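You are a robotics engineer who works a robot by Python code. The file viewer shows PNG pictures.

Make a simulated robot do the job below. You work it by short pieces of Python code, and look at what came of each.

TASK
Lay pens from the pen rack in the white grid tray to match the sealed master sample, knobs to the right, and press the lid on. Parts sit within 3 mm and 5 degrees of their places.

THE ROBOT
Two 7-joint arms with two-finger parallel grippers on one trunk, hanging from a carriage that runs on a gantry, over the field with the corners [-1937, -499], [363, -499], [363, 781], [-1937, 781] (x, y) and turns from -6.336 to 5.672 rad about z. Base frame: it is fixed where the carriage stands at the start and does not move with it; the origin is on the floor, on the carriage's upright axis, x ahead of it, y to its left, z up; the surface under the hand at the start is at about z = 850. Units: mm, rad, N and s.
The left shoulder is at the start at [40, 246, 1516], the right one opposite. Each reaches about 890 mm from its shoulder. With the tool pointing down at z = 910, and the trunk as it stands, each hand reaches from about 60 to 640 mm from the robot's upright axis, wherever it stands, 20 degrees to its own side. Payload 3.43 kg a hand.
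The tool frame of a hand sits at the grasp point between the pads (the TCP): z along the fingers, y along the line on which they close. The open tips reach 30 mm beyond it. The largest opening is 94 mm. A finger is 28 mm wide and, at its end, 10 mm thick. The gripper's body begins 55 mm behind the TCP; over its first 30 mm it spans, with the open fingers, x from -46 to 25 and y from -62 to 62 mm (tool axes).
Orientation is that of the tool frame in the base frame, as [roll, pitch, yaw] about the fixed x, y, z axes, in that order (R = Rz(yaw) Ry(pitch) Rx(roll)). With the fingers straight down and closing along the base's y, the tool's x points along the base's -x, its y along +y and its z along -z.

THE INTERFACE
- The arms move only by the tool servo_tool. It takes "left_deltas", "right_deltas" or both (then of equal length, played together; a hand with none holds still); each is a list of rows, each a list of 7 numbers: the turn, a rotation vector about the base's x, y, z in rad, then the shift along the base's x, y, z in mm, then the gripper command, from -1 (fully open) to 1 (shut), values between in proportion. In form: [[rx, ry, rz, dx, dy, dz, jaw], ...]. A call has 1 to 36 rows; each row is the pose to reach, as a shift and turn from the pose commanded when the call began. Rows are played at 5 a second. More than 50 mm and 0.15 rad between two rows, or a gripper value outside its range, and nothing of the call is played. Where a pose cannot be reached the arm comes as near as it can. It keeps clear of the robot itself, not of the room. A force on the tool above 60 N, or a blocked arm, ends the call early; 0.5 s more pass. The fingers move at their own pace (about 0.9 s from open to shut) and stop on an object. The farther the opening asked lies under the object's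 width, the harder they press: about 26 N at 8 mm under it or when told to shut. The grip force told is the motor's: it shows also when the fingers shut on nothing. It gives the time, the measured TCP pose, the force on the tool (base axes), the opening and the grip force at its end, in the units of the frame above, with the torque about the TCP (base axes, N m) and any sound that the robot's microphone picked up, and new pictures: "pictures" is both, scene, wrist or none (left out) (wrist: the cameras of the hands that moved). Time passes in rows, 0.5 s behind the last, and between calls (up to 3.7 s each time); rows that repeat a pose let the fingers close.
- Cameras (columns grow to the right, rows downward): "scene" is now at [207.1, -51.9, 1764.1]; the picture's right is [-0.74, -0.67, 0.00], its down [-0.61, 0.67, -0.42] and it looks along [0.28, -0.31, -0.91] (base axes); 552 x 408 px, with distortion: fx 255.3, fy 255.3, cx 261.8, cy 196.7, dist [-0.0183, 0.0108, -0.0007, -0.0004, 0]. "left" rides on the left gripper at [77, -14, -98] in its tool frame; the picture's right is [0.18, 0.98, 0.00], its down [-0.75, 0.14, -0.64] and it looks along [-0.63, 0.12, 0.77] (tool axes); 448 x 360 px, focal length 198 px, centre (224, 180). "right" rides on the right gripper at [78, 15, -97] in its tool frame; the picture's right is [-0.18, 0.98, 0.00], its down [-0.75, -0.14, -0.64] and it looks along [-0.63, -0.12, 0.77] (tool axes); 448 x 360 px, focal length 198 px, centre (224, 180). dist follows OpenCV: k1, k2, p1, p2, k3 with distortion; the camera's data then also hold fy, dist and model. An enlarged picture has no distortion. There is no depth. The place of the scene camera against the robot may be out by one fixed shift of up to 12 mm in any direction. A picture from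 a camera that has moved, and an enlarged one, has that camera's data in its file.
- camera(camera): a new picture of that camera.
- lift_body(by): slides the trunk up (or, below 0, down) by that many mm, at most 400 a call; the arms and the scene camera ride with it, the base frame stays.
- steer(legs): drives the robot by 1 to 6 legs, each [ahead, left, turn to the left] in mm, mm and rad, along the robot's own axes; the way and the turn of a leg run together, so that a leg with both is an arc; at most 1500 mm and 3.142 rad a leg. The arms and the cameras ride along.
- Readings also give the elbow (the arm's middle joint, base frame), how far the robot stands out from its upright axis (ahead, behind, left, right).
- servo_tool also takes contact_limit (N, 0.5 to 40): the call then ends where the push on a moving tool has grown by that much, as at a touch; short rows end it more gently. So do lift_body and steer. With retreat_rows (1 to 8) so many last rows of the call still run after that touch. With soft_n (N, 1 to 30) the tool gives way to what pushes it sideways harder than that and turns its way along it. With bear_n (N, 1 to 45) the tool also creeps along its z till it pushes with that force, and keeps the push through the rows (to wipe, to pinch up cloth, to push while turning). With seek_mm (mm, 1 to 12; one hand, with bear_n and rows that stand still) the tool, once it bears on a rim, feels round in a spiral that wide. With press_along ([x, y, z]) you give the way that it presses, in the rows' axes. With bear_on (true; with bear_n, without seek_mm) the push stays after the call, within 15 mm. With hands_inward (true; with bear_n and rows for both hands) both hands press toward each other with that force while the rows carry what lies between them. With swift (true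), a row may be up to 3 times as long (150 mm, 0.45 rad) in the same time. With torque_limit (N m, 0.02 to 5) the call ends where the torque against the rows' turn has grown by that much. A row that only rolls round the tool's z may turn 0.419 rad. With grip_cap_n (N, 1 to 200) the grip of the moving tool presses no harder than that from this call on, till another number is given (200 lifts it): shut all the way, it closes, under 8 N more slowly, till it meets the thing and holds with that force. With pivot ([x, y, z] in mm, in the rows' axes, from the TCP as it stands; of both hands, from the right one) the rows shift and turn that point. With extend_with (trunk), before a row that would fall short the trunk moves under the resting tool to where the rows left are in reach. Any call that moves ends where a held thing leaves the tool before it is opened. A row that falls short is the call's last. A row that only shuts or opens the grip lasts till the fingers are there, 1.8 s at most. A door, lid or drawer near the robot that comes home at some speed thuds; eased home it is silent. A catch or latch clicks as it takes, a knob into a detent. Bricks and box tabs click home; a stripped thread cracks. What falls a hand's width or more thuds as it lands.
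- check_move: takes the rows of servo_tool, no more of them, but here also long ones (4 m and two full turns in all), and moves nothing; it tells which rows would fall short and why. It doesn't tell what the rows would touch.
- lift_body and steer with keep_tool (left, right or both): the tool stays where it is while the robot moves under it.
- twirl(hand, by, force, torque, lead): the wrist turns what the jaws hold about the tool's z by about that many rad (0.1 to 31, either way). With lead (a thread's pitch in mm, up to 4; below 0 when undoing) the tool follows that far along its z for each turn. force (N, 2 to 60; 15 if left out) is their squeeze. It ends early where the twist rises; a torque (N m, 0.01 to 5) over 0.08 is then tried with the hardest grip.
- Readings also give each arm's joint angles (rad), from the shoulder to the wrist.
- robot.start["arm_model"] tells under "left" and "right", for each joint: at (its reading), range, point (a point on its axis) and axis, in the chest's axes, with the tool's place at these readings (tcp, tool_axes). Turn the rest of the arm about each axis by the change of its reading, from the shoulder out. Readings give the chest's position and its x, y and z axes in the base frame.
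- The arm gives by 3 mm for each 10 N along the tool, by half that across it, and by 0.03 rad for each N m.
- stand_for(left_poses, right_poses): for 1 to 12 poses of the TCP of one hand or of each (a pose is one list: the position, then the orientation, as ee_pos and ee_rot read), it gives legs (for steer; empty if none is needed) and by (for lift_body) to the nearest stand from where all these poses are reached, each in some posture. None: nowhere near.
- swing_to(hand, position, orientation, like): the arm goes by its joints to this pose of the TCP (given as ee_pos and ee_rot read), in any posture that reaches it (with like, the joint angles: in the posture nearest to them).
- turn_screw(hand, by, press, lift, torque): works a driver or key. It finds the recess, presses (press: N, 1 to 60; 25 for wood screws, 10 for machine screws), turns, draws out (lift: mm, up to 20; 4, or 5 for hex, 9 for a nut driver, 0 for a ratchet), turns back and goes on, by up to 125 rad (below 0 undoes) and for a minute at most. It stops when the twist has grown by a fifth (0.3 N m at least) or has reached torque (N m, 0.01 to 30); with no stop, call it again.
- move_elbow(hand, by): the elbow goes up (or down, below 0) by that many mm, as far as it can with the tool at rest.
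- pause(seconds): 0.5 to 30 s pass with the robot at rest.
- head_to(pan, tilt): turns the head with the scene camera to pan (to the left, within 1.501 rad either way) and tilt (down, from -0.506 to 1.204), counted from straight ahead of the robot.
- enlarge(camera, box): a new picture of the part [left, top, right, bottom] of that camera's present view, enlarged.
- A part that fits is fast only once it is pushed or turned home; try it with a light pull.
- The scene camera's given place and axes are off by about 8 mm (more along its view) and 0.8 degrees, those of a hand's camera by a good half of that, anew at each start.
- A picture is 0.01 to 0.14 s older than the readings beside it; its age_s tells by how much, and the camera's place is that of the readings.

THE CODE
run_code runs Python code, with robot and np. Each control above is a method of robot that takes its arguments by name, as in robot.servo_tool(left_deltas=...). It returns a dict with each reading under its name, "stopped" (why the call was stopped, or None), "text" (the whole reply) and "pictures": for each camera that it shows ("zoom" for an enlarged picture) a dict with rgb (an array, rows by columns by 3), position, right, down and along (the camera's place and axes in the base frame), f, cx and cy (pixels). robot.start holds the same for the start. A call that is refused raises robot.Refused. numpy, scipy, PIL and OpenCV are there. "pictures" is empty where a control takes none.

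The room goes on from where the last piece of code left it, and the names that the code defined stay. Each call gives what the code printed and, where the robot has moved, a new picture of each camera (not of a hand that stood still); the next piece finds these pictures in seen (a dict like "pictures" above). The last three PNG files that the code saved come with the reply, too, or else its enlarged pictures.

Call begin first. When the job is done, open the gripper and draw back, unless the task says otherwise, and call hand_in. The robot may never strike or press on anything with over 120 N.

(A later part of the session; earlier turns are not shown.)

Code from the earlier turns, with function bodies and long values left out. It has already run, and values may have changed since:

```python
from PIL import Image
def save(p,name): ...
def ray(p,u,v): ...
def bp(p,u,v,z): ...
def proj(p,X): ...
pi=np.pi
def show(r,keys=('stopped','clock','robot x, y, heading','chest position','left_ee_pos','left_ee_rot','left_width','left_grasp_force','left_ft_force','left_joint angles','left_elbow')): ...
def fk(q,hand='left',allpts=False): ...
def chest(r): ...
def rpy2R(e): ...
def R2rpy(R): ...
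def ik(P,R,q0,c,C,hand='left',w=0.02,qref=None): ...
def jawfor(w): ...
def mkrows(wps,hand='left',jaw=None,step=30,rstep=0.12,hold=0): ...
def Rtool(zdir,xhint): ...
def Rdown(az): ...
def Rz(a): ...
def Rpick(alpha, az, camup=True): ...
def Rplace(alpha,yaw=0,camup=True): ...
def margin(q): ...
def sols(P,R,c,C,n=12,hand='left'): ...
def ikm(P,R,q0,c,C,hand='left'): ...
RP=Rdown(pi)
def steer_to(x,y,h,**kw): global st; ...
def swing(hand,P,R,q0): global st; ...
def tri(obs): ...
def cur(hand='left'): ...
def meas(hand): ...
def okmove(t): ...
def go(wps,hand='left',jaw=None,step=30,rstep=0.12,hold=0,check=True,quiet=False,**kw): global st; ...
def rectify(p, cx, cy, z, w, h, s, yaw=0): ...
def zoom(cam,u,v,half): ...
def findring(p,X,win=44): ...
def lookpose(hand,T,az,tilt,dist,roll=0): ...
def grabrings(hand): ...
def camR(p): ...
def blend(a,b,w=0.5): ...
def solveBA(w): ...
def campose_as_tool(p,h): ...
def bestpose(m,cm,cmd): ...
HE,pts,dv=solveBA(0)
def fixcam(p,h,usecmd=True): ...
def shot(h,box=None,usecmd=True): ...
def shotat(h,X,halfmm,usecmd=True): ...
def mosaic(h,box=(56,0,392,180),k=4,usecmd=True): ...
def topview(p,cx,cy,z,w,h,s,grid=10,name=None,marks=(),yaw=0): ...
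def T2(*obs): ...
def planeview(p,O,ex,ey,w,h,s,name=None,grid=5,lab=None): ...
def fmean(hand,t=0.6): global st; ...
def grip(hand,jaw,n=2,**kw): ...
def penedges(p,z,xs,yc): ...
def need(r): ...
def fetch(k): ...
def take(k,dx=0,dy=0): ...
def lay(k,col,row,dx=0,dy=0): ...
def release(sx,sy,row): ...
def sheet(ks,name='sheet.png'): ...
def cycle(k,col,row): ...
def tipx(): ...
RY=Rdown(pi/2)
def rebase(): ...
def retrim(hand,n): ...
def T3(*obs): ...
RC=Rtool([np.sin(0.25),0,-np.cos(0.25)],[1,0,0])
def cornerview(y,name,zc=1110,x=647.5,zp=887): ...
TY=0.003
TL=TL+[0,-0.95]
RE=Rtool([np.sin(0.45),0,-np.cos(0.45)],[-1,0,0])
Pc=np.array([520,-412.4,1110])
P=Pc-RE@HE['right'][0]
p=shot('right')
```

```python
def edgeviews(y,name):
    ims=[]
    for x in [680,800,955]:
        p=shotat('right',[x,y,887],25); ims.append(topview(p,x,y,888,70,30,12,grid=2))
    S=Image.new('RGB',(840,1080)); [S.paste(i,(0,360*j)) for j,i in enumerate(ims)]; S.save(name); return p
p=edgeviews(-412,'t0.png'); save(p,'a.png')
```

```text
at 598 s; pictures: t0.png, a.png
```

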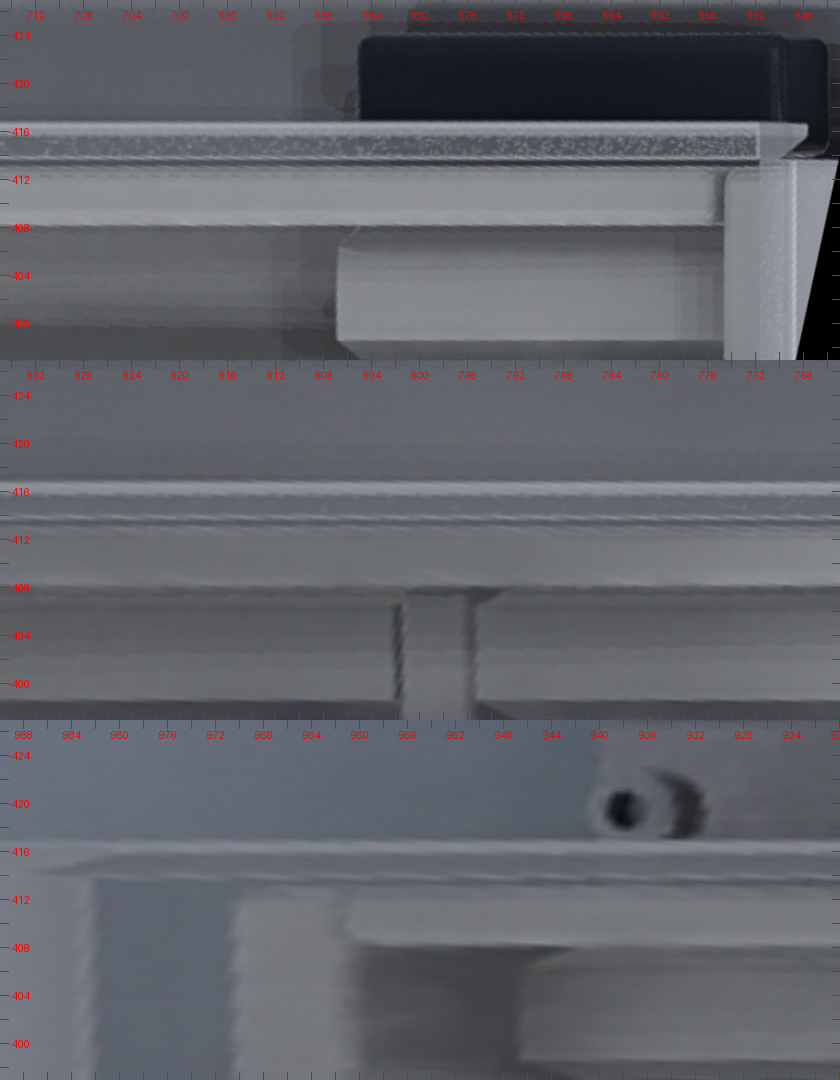

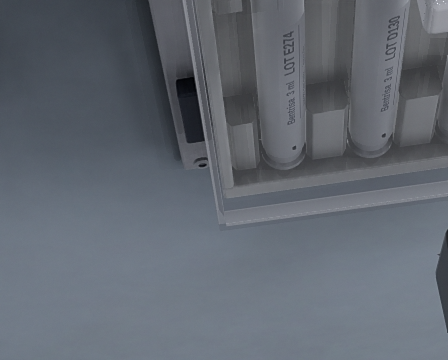

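```python
TL=TL+[0.5,0.05]; RT=Rz(TY)@RY
for zz in [926,924.5,923.5,922.5,921.5,920.5,919.5,918.5,917.5,916.5,915.5]:
    r=go([([*TL,zz],RT)],'left',hold=3,check=False); print('     T',r['left_ft_torque'], [l for l in r['text'].split('\n') if 'sound' in l or 'click' in l])
    if r['left_ft_force'][2]>3.5 or r['stopped']: break
p=edgeviews(-412,'t0.png')
```

```text
left cmd [ 812.85 -311.85  926.  ] err [-1.35 -0.15  0.6 ] mrad [ 1.  3. -4.] F [0.0, 0.0, -1.3] w 15.5 g 26.2 cz 1396.4
     T [-0.02, 0.03, 0.01] []
left cmd [ 812.85 -311.85  924.5 ] err [-0.65 -0.25 -0.1 ] mrad [ 1.  3. -4.] F [0.6, 0.9, -2.1] w 15.5 g 26.0 cz 1396.4
     T [-0.02, -0.01, 0.01] []
left cmd [ 812.85 -311.85  923.5 ] err [0.85 0.05 0.5 ] mrad [ 1.  3. -4.] F [0.4, -0.1, -1.6] w 15.5 g 26.6 cz 1396.4
     T [0.01, -0.01, 0.01] []
left cmd [ 812.85 -311.85  922.5 ] err [ 0.55 -1.15  1.  ] mrad [ 1.  3. -4.] F [-1.2, 0.3, -2.4] w 15.5 g 26.2 cz 1396.4
     T [0.02, 0.01, 0.05] []
left cmd [ 812.85 -311.85  921.5 ] err [ 0.75 -0.55  1.  ] mrad [ 1.  3. -4.] F [-0.4, -0.4, -1.0] w 15.5 g 25.6 cz 1396.4
     T [0.0, 0.01, -0.04] []
left cmd [ 812.85 -311.85  920.5 ] err [ 0.55 -0.15  0.8 ] mrad [ 1.  3. -4.] F [0.0, -0.5, -0.8] w 15.5 g 26.5 cz 1396.4
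     T [0.01, 0.02, 0.0] []
left cmd [ 812.85 -311.85  919.5 ] err [ 0.95 -0.75 -0.2 ] mrad [ 1.  3. -4.] F [1.1, 0.3, -1.4] w 15.5 g 26.1 cz 1396.4
     T [0.0, 0.02, -0.03] []
left cmd [ 812.85 -311.85  918.5 ] err [-0.45 -0.95  1.6 ] mrad [ 1.  3. -4.] F [-0.6, -0.5, -1.1] w 15.5 g 26.0 cz 1396.4
     T [-0.01, 0.01, -0.01] []
left cmd [ 812.85 -311.85  917.5 ] err [-0.35 -0.65 -0.7 ] mrad [ 1.  3. -4.] F [0.4, -0.2, -1.7] w 15.5 g 25.9 cz 1396.4
     T [-0.02, -0.02, 0.01] []
left cmd [ 812.85 -311.85  916.5 ] err [ 0.15 -1.05 -0.5 ] mrad [-1.  1. -4.] F [0.1, -0.4, -1.2] w 15.5 g 25.7 cz 1396.5
     T [0.05, -0.01, -0.02] []
left cmd [ 812.85 -311.85  915.5 ] err [ 0.15 -0.95  0.4 ] mrad [-3. -3. -2.] F [0.6, 0.7, -0.4] w 15.5 g 26.0 cz 1396.5
     T [-0.12, 0.01, -0.01] []
at 608 s; pictures: scene, left, t0.png
```

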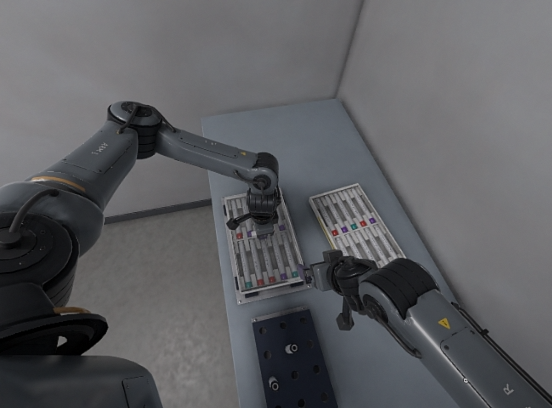

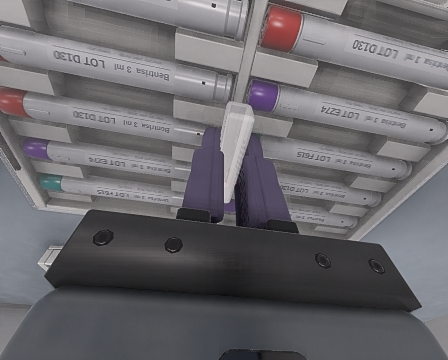

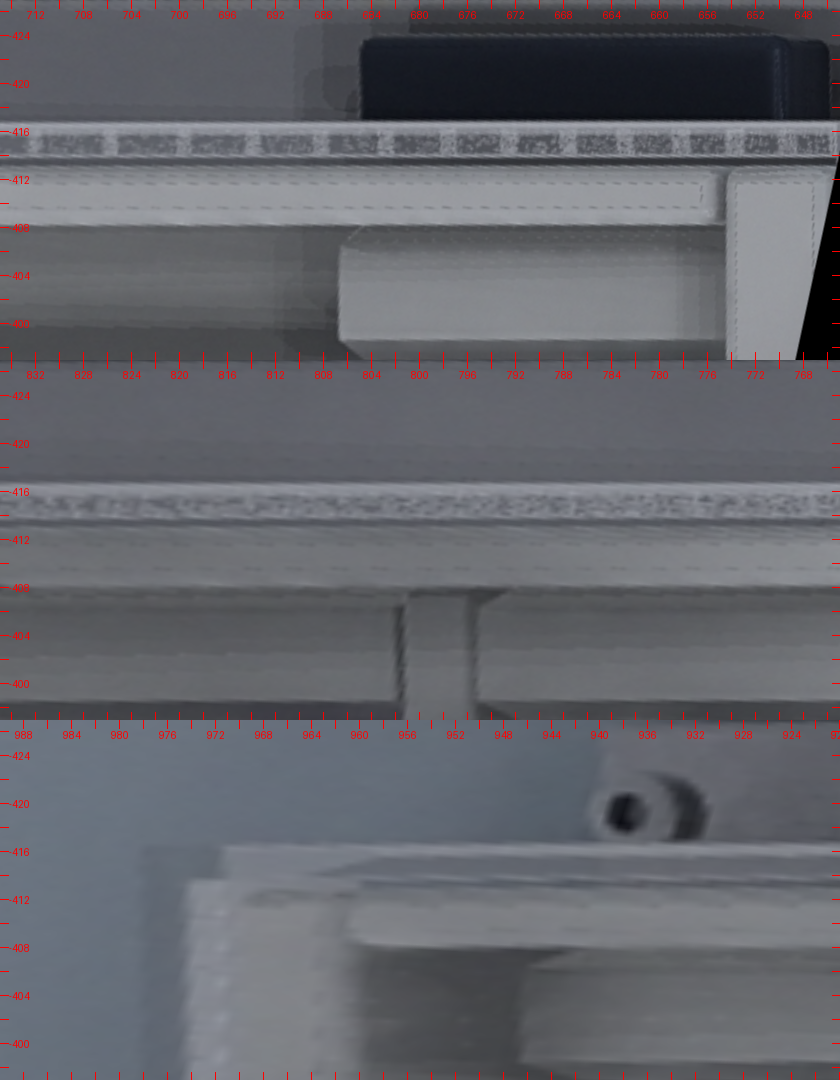

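```python
known=('clock','left_','right_','trunk','robot x','stands','chest','head','left joints','right joints')
def extra(r): return [l for l in r['text'].split('\n') if not l.startswith(known)]
zz=915.5
for i in range(12):
    zz-=1.5
    r=go([([*TL,zz],RT)],'left',hold=3,check=False); print('     T',r['left_ft_torque'],r['left_ee_pos'],extra(r))
    if r['left_ft_force'][2]>29 or r['stopped']: break
p=edgeviews(-412,'t0.png')
```

```text
left cmd [ 812.85 -311.85  914.  ] err [ 0.25 -1.25  1.9 ] mrad [-3. -3. -2.] F [-0.4, 1.8, 6.0] w 15.5 g 25.6 cz 1396.5
     T [-0.4, 0.05, 0.04] [813.1, -313.1, 915.9] []
left cmd [ 812.85 -311.85  912.5 ] err [ 0.35 -1.05  3.5 ] mrad [-1. -1. -4.] F [-0.8, 3.2, 8.1] w 15.5 g 25.7 cz 1396.5
     T [-0.53, 0.1, 0.01] [813.2, -312.9, 916.0] ['heard: snap']
left cmd [ 812.85 -311.85  911.  ] err [ 0.35 -1.05  4.9 ] mrad [-1. -1. -4.] F [-1.6, 4.0, 14.0] w 15.5 g 25.8 cz 1396.5
     T [0.59, -0.01, 0.05] [813.2, -312.9, 915.9] []
left cmd [ 812.85 -311.85  909.5 ] err [ 0.45 -1.15  6.4 ] mrad [-1. -1. -4.] F [-3.4, 3.0, 15.5] w 15.5 g 25.6 cz 1396.5
     T [0.14, -0.02, -0.08] [813.3, -313.0, 915.9] []
left cmd [ 812.85 -311.85  908.  ] err [ 0.45 -1.25  7.8 ] mrad [-1. -1. -4.] F [-2.6, 3.0, 19.6] w 15.5 g 26.0 cz 1396.5
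     T [0.69, -0.07, 0.02] [813.3, -313.1, 915.8] []
left cmd [ 812.85 -311.85  906.5 ] err [ 0.55 -1.45  9.3 ] mrad [ 1.  1. -5.] F [-4.4, 5.3, 23.5] w 15.5 g 25.9 cz 1398.0
     T [-0.52, 0.06, -0.12] [813.4, -313.3, 915.8] []
left cmd [ 812.85 -311.85  905.  ] err [ 0.55 -1.55 10.8 ] mrad [ 1.  1. -5.] F [-4.7, 5.8, 27.2] w 15.5 g 26.2 cz 1398.0
     T [0.85, -0.06, 0.11] [813.4, -313.4, 915.8] []
left cmd [ 812.85 -311.85  903.5 ] err [ 1.25 -2.45 13.2 ] mrad [ 1.  1. -5.] F [-5.9, 9.7, 33.3] w 15.5 g 26.0 cz 1398.0
     T [-0.35, -0.09, 0.13] [814.1, -314.3, 916.7] []
at 616 s; pictures: scene, t0.png
```

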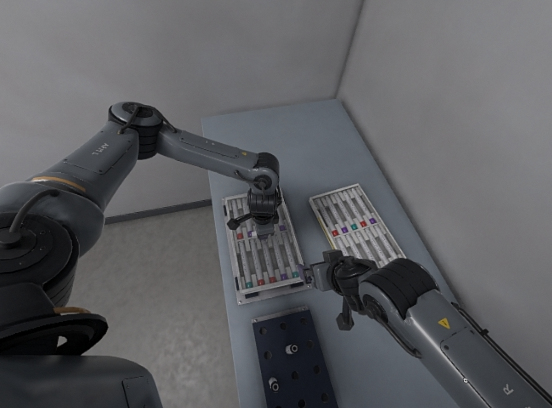

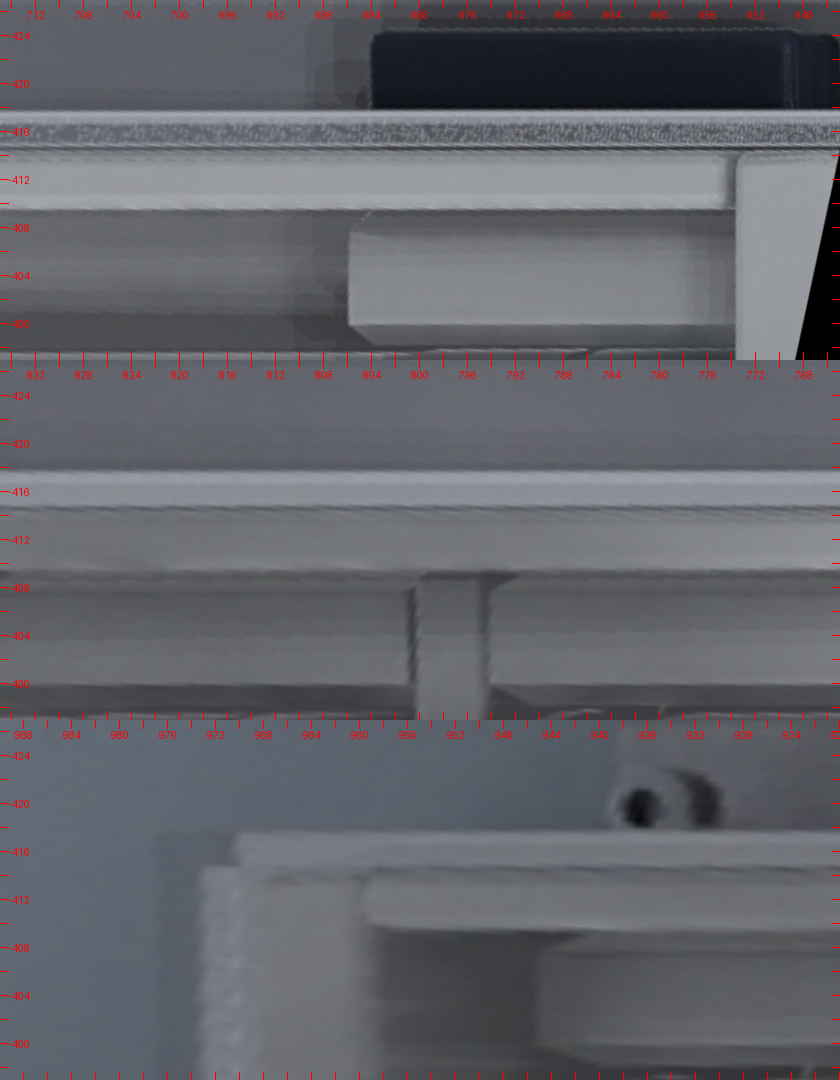

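```python
for zz in [910,915,916,916.7,917.3,917.9,918.5]:
    r=go([([*TL,zz],RT)],'left',hold=5,check=False); print('     ',r['left_ee_pos'],extra(r))
    if r['left_ft_force'][2]<-3.3: break
```

```text
left cmd [ 812.85 -311.85  910.  ] err [ 1.25 -2.45  6.8 ] mrad [ 1.  1. -3.] F [-1.2, 4.9, 11.7] w 15.5 g 25.7 cz 1398.0
      [814.1, -314.3, 916.8] []
left cmd [ 812.85 -311.85  915.  ] err [ 1.25 -2.05  1.8 ] mrad [-1. -1. -3.] F [-1.0, -1.1, 3.8] w 15.5 g 25.8 cz 1397.2
      [814.1, -313.9, 916.8] []
left cmd [ 812.85 -311.85  916.  ] err [ 1.25 -2.25  0.9 ] mrad [-1. -1. -3.] F [-0.2, -1.3, -0.2] w 15.5 g 26.2 cz 1397.1
      [814.1, -314.1, 916.9] []
left cmd [ 812.85 -311.85  916.7 ] err [ 1.05 -2.05  0.2 ] mrad [-1. -1. -3.] F [-0.2, 0.1, -4.8] w 15.5 g 25.3 cz 1397.1
      [813.9, -313.9, 916.9] []
at 621 s; pictures: scene
```

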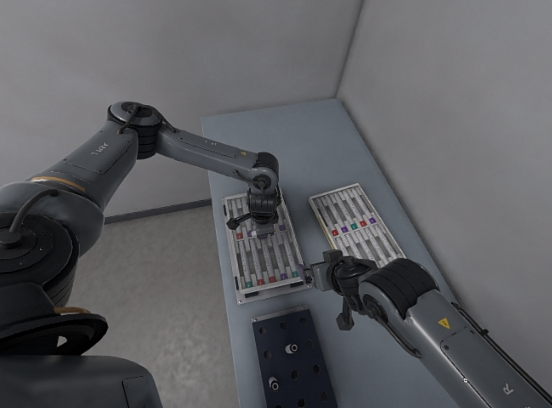

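```python
for zz in [912.5,915.6]:
    r=go([([*TL,zz],RT)],'left',hold=3,check=False); print(extra(r))
r=grip('left',jawfor(40),4); print(extra(r))
r=need(go([([*TL,950],RT)],'left',step=8,hold=1,contact_limit=4)); print(extra(r))
need(go([([*TL,1020],RT),([960,-200,1100],RT)],'left',jaw=-1.0,hold=1))
need(go([([560,-380,1100],RP)],'right',hold=1))
sc=robot.camera(camera='scene')['pictures']['scene']
for nm,X in [('a',[813,-314,885]),('b',[765,-625,880])]:
    u,v=proj(sc,X)[0]; z=zoom('scene',u,v,62); Image.fromarray(z['rgb']).resize((1104,822),Image.LANCZOS).save(nm+'.png')
```

```text
left cmd [ 812.85 -311.85  912.5 ] err [ 1.05 -2.35  4.4 ] mrad [-1.  1. -3.] F [-2.3, 1.9, 7.0] w 15.5 g 26.0 cz 1397.2
[]
left cmd [ 812.85 -311.85  915.6 ] err [ 1.25 -2.55  1.3 ] mrad [-1.  1. -3.] F [-1.0, 0.8, -0.4] w 15.5 g 26.0 cz 1397.1
[]
left cmd [ 812.85 -311.85  915.6 ] err [ 1.15 -2.55  1.4 ] mrad [ 3. -1. -2.] F [-0.3, -0.7, 0.1] w 40.7 g 0.1 cz 1397.2
[]
left cmd [ 812.85 -311.85  950.  ] err [0.35 1.05 0.6 ] mrad [ 3. -1. -2.] F [1.1, -0.7, 0.3] w 40.7 g 0.0 cz 1397.1
[]
left cmd [ 960. -200. 1100.] err [-11.4  -9.6  -4.7] mrad [ 3. -3. -2.] F [0.0, 0.4, -0.9] w 94.0 g 0.1 cz 1397.5
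right cmd [ 560. -380. 1100.] err [ 1.2 -1.4 -0.8] mrad [ 1. -3.  0.] F [0.1, 0.2, 0.3] w 93.6 g 0.0 cz 1397.4
at 631 s; pictures: scene, right, left, a.png, b.png
```

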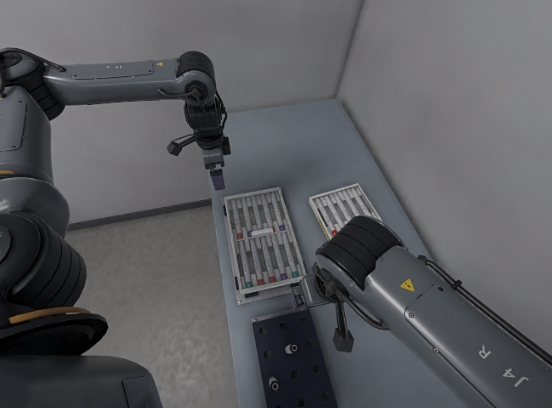

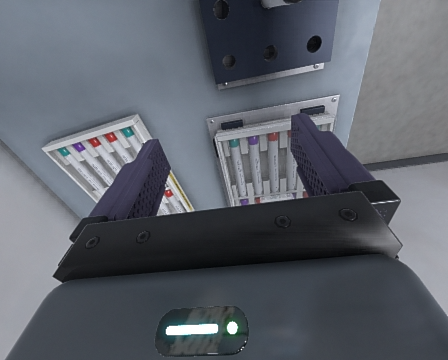

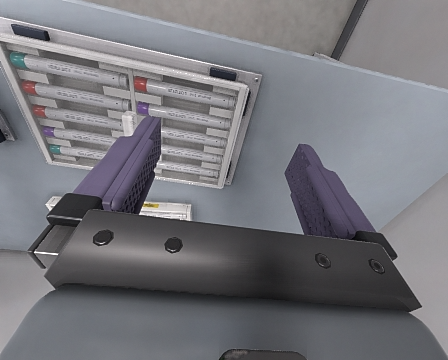

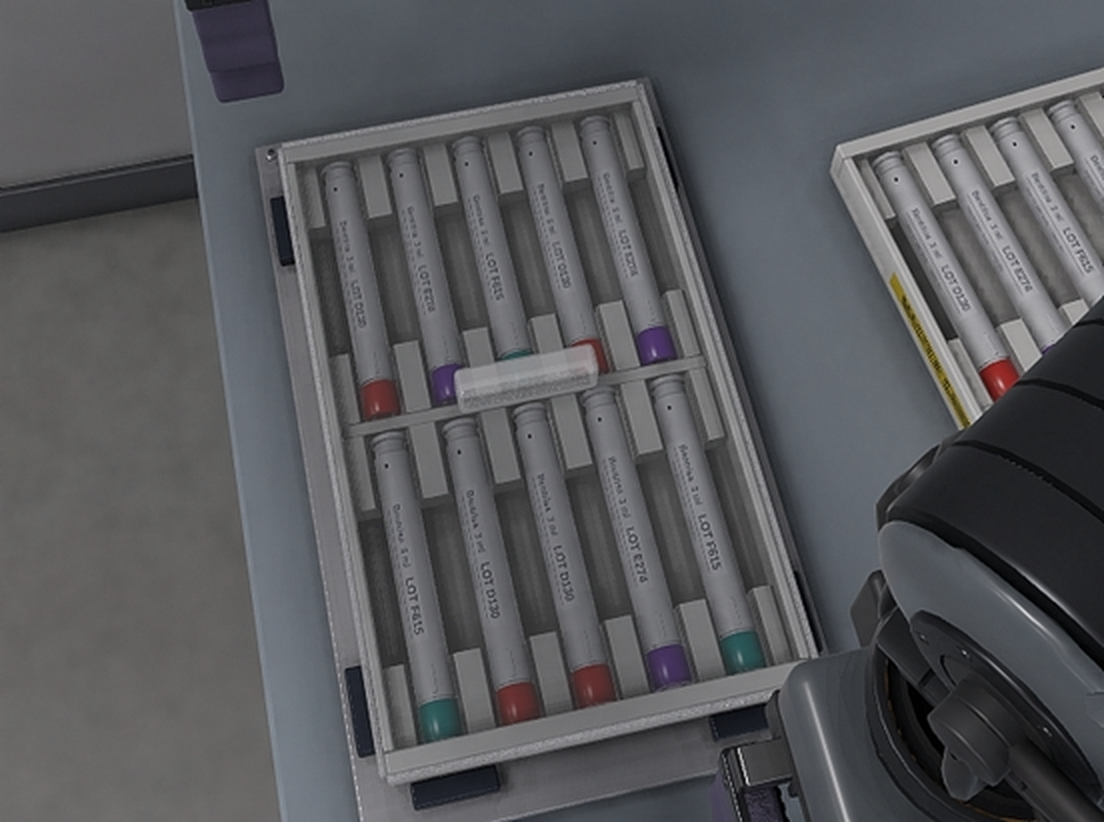

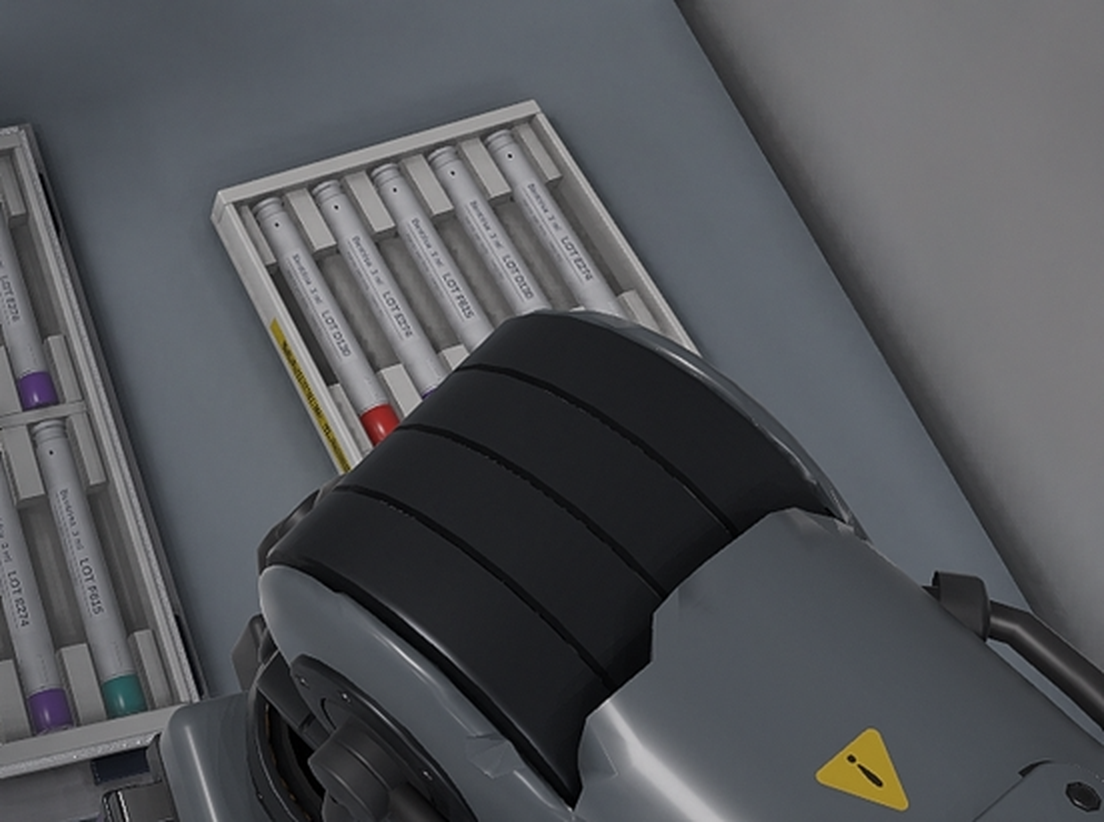

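```python
st=robot.pause(seconds=1.0); show(st); rebase()
need(go([([430,-400,1180],RP)],'right',hold=1))
need(go([([830,-150,1000],RY),([815,-120,930],Rtool([0,-0.45,-0.9],[0,1,0]))],'left',hold=2))
m=mosaic('left',(0,0,448,180),usecmd=False); print(m['position'])
planeview(m,[813,-212,878],[-1,0,0],[0,0,-1],370,60,4,'b.png',grid=10)
need(go([([830,-120,1000],RY),([900,-100,1120],RY)],'left',hold=2))
z=robot.enlarge(camera='scene',box=[210,165,425,325])['pictures']['zoom']; Image.fromarray(z['rgb']).resize((1104,822),Image.LANCZOS).save('a.png')
```

```text
stopped : None | clock : 632.1 | robot x, y, heading : [356.5, -49.5, -1.237] | chest position : [356.8, -49.8, 1397.4] | left_ee_pos : [948.5, -209.7, 1095.0] | left_ee_rot : [3.139, -0.002, 1.573] | left_width : 94.0 | left_grasp_force : 0.1 | left_ft_force : [0.5, -0.3, -0.3] | left_joint angles : [1.426, 1.562, -1.539, 1.944, -1.468, -0.045, 1.62] | left_elbow : [936.8, 71.3, 1390.9] | 
right cmd [ 430. -400. 1180.] err [2.2 1.5 0.9] mrad [ 1. -5.  2.] F [0.2, -0.1, 0.5] w 93.6 g 0.0 cz 1398.8
left cmd [ 815. -120.  930.] err [-0.4 -0.6  0.2] mrad [-3.  1. -2.] F [0.1, 0.1, 0.3] w 94.0 g 0.0 cz 1392.9
[796.66 -14.55 979.14]
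left cmd [ 900. -100. 1120.] err [-2.  -0.4 -0.3] mrad [-4.  8.  1.] F [-0.3, -0.3, 0.3] w 94.0 g 0.0 cz 1401.0
at 639 s; pictures: scene, right, left, b.png, a.png
```

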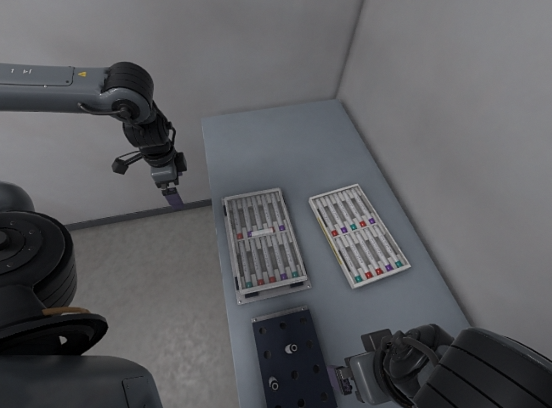

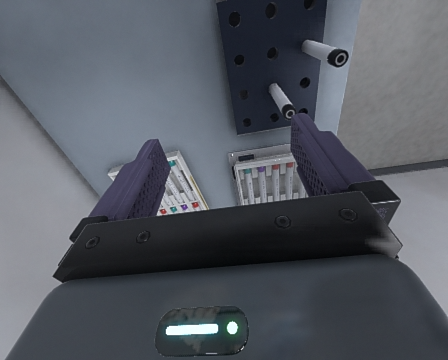

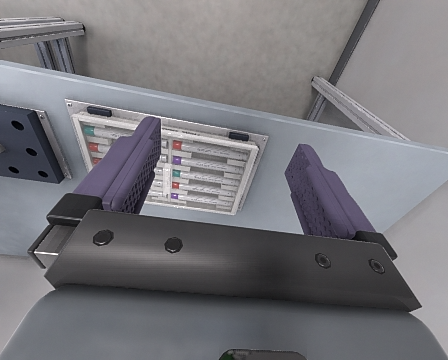

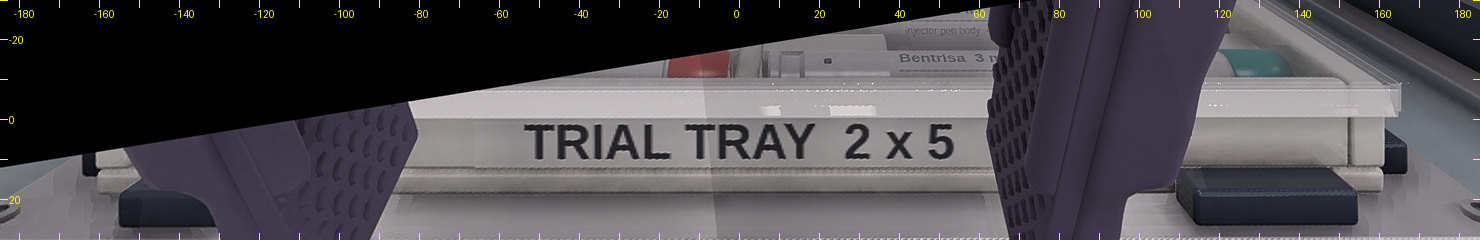

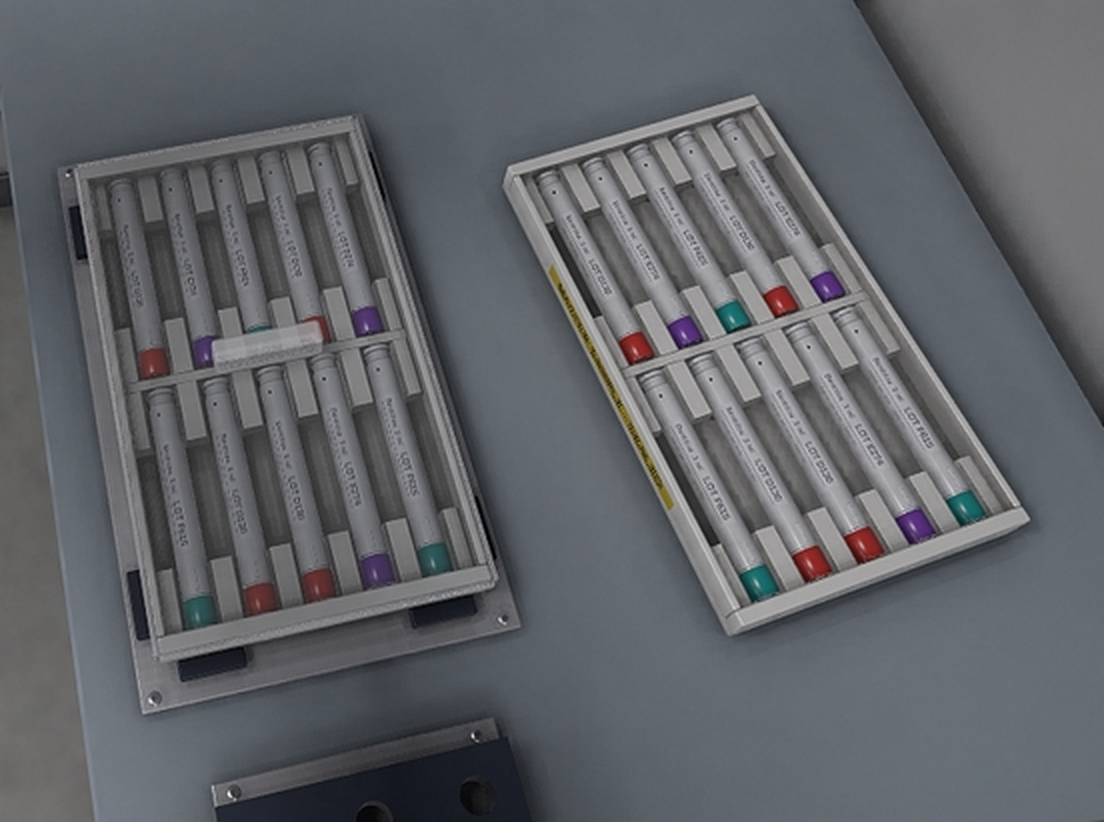

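Request:
hand_in()

```text
Handed in.
```

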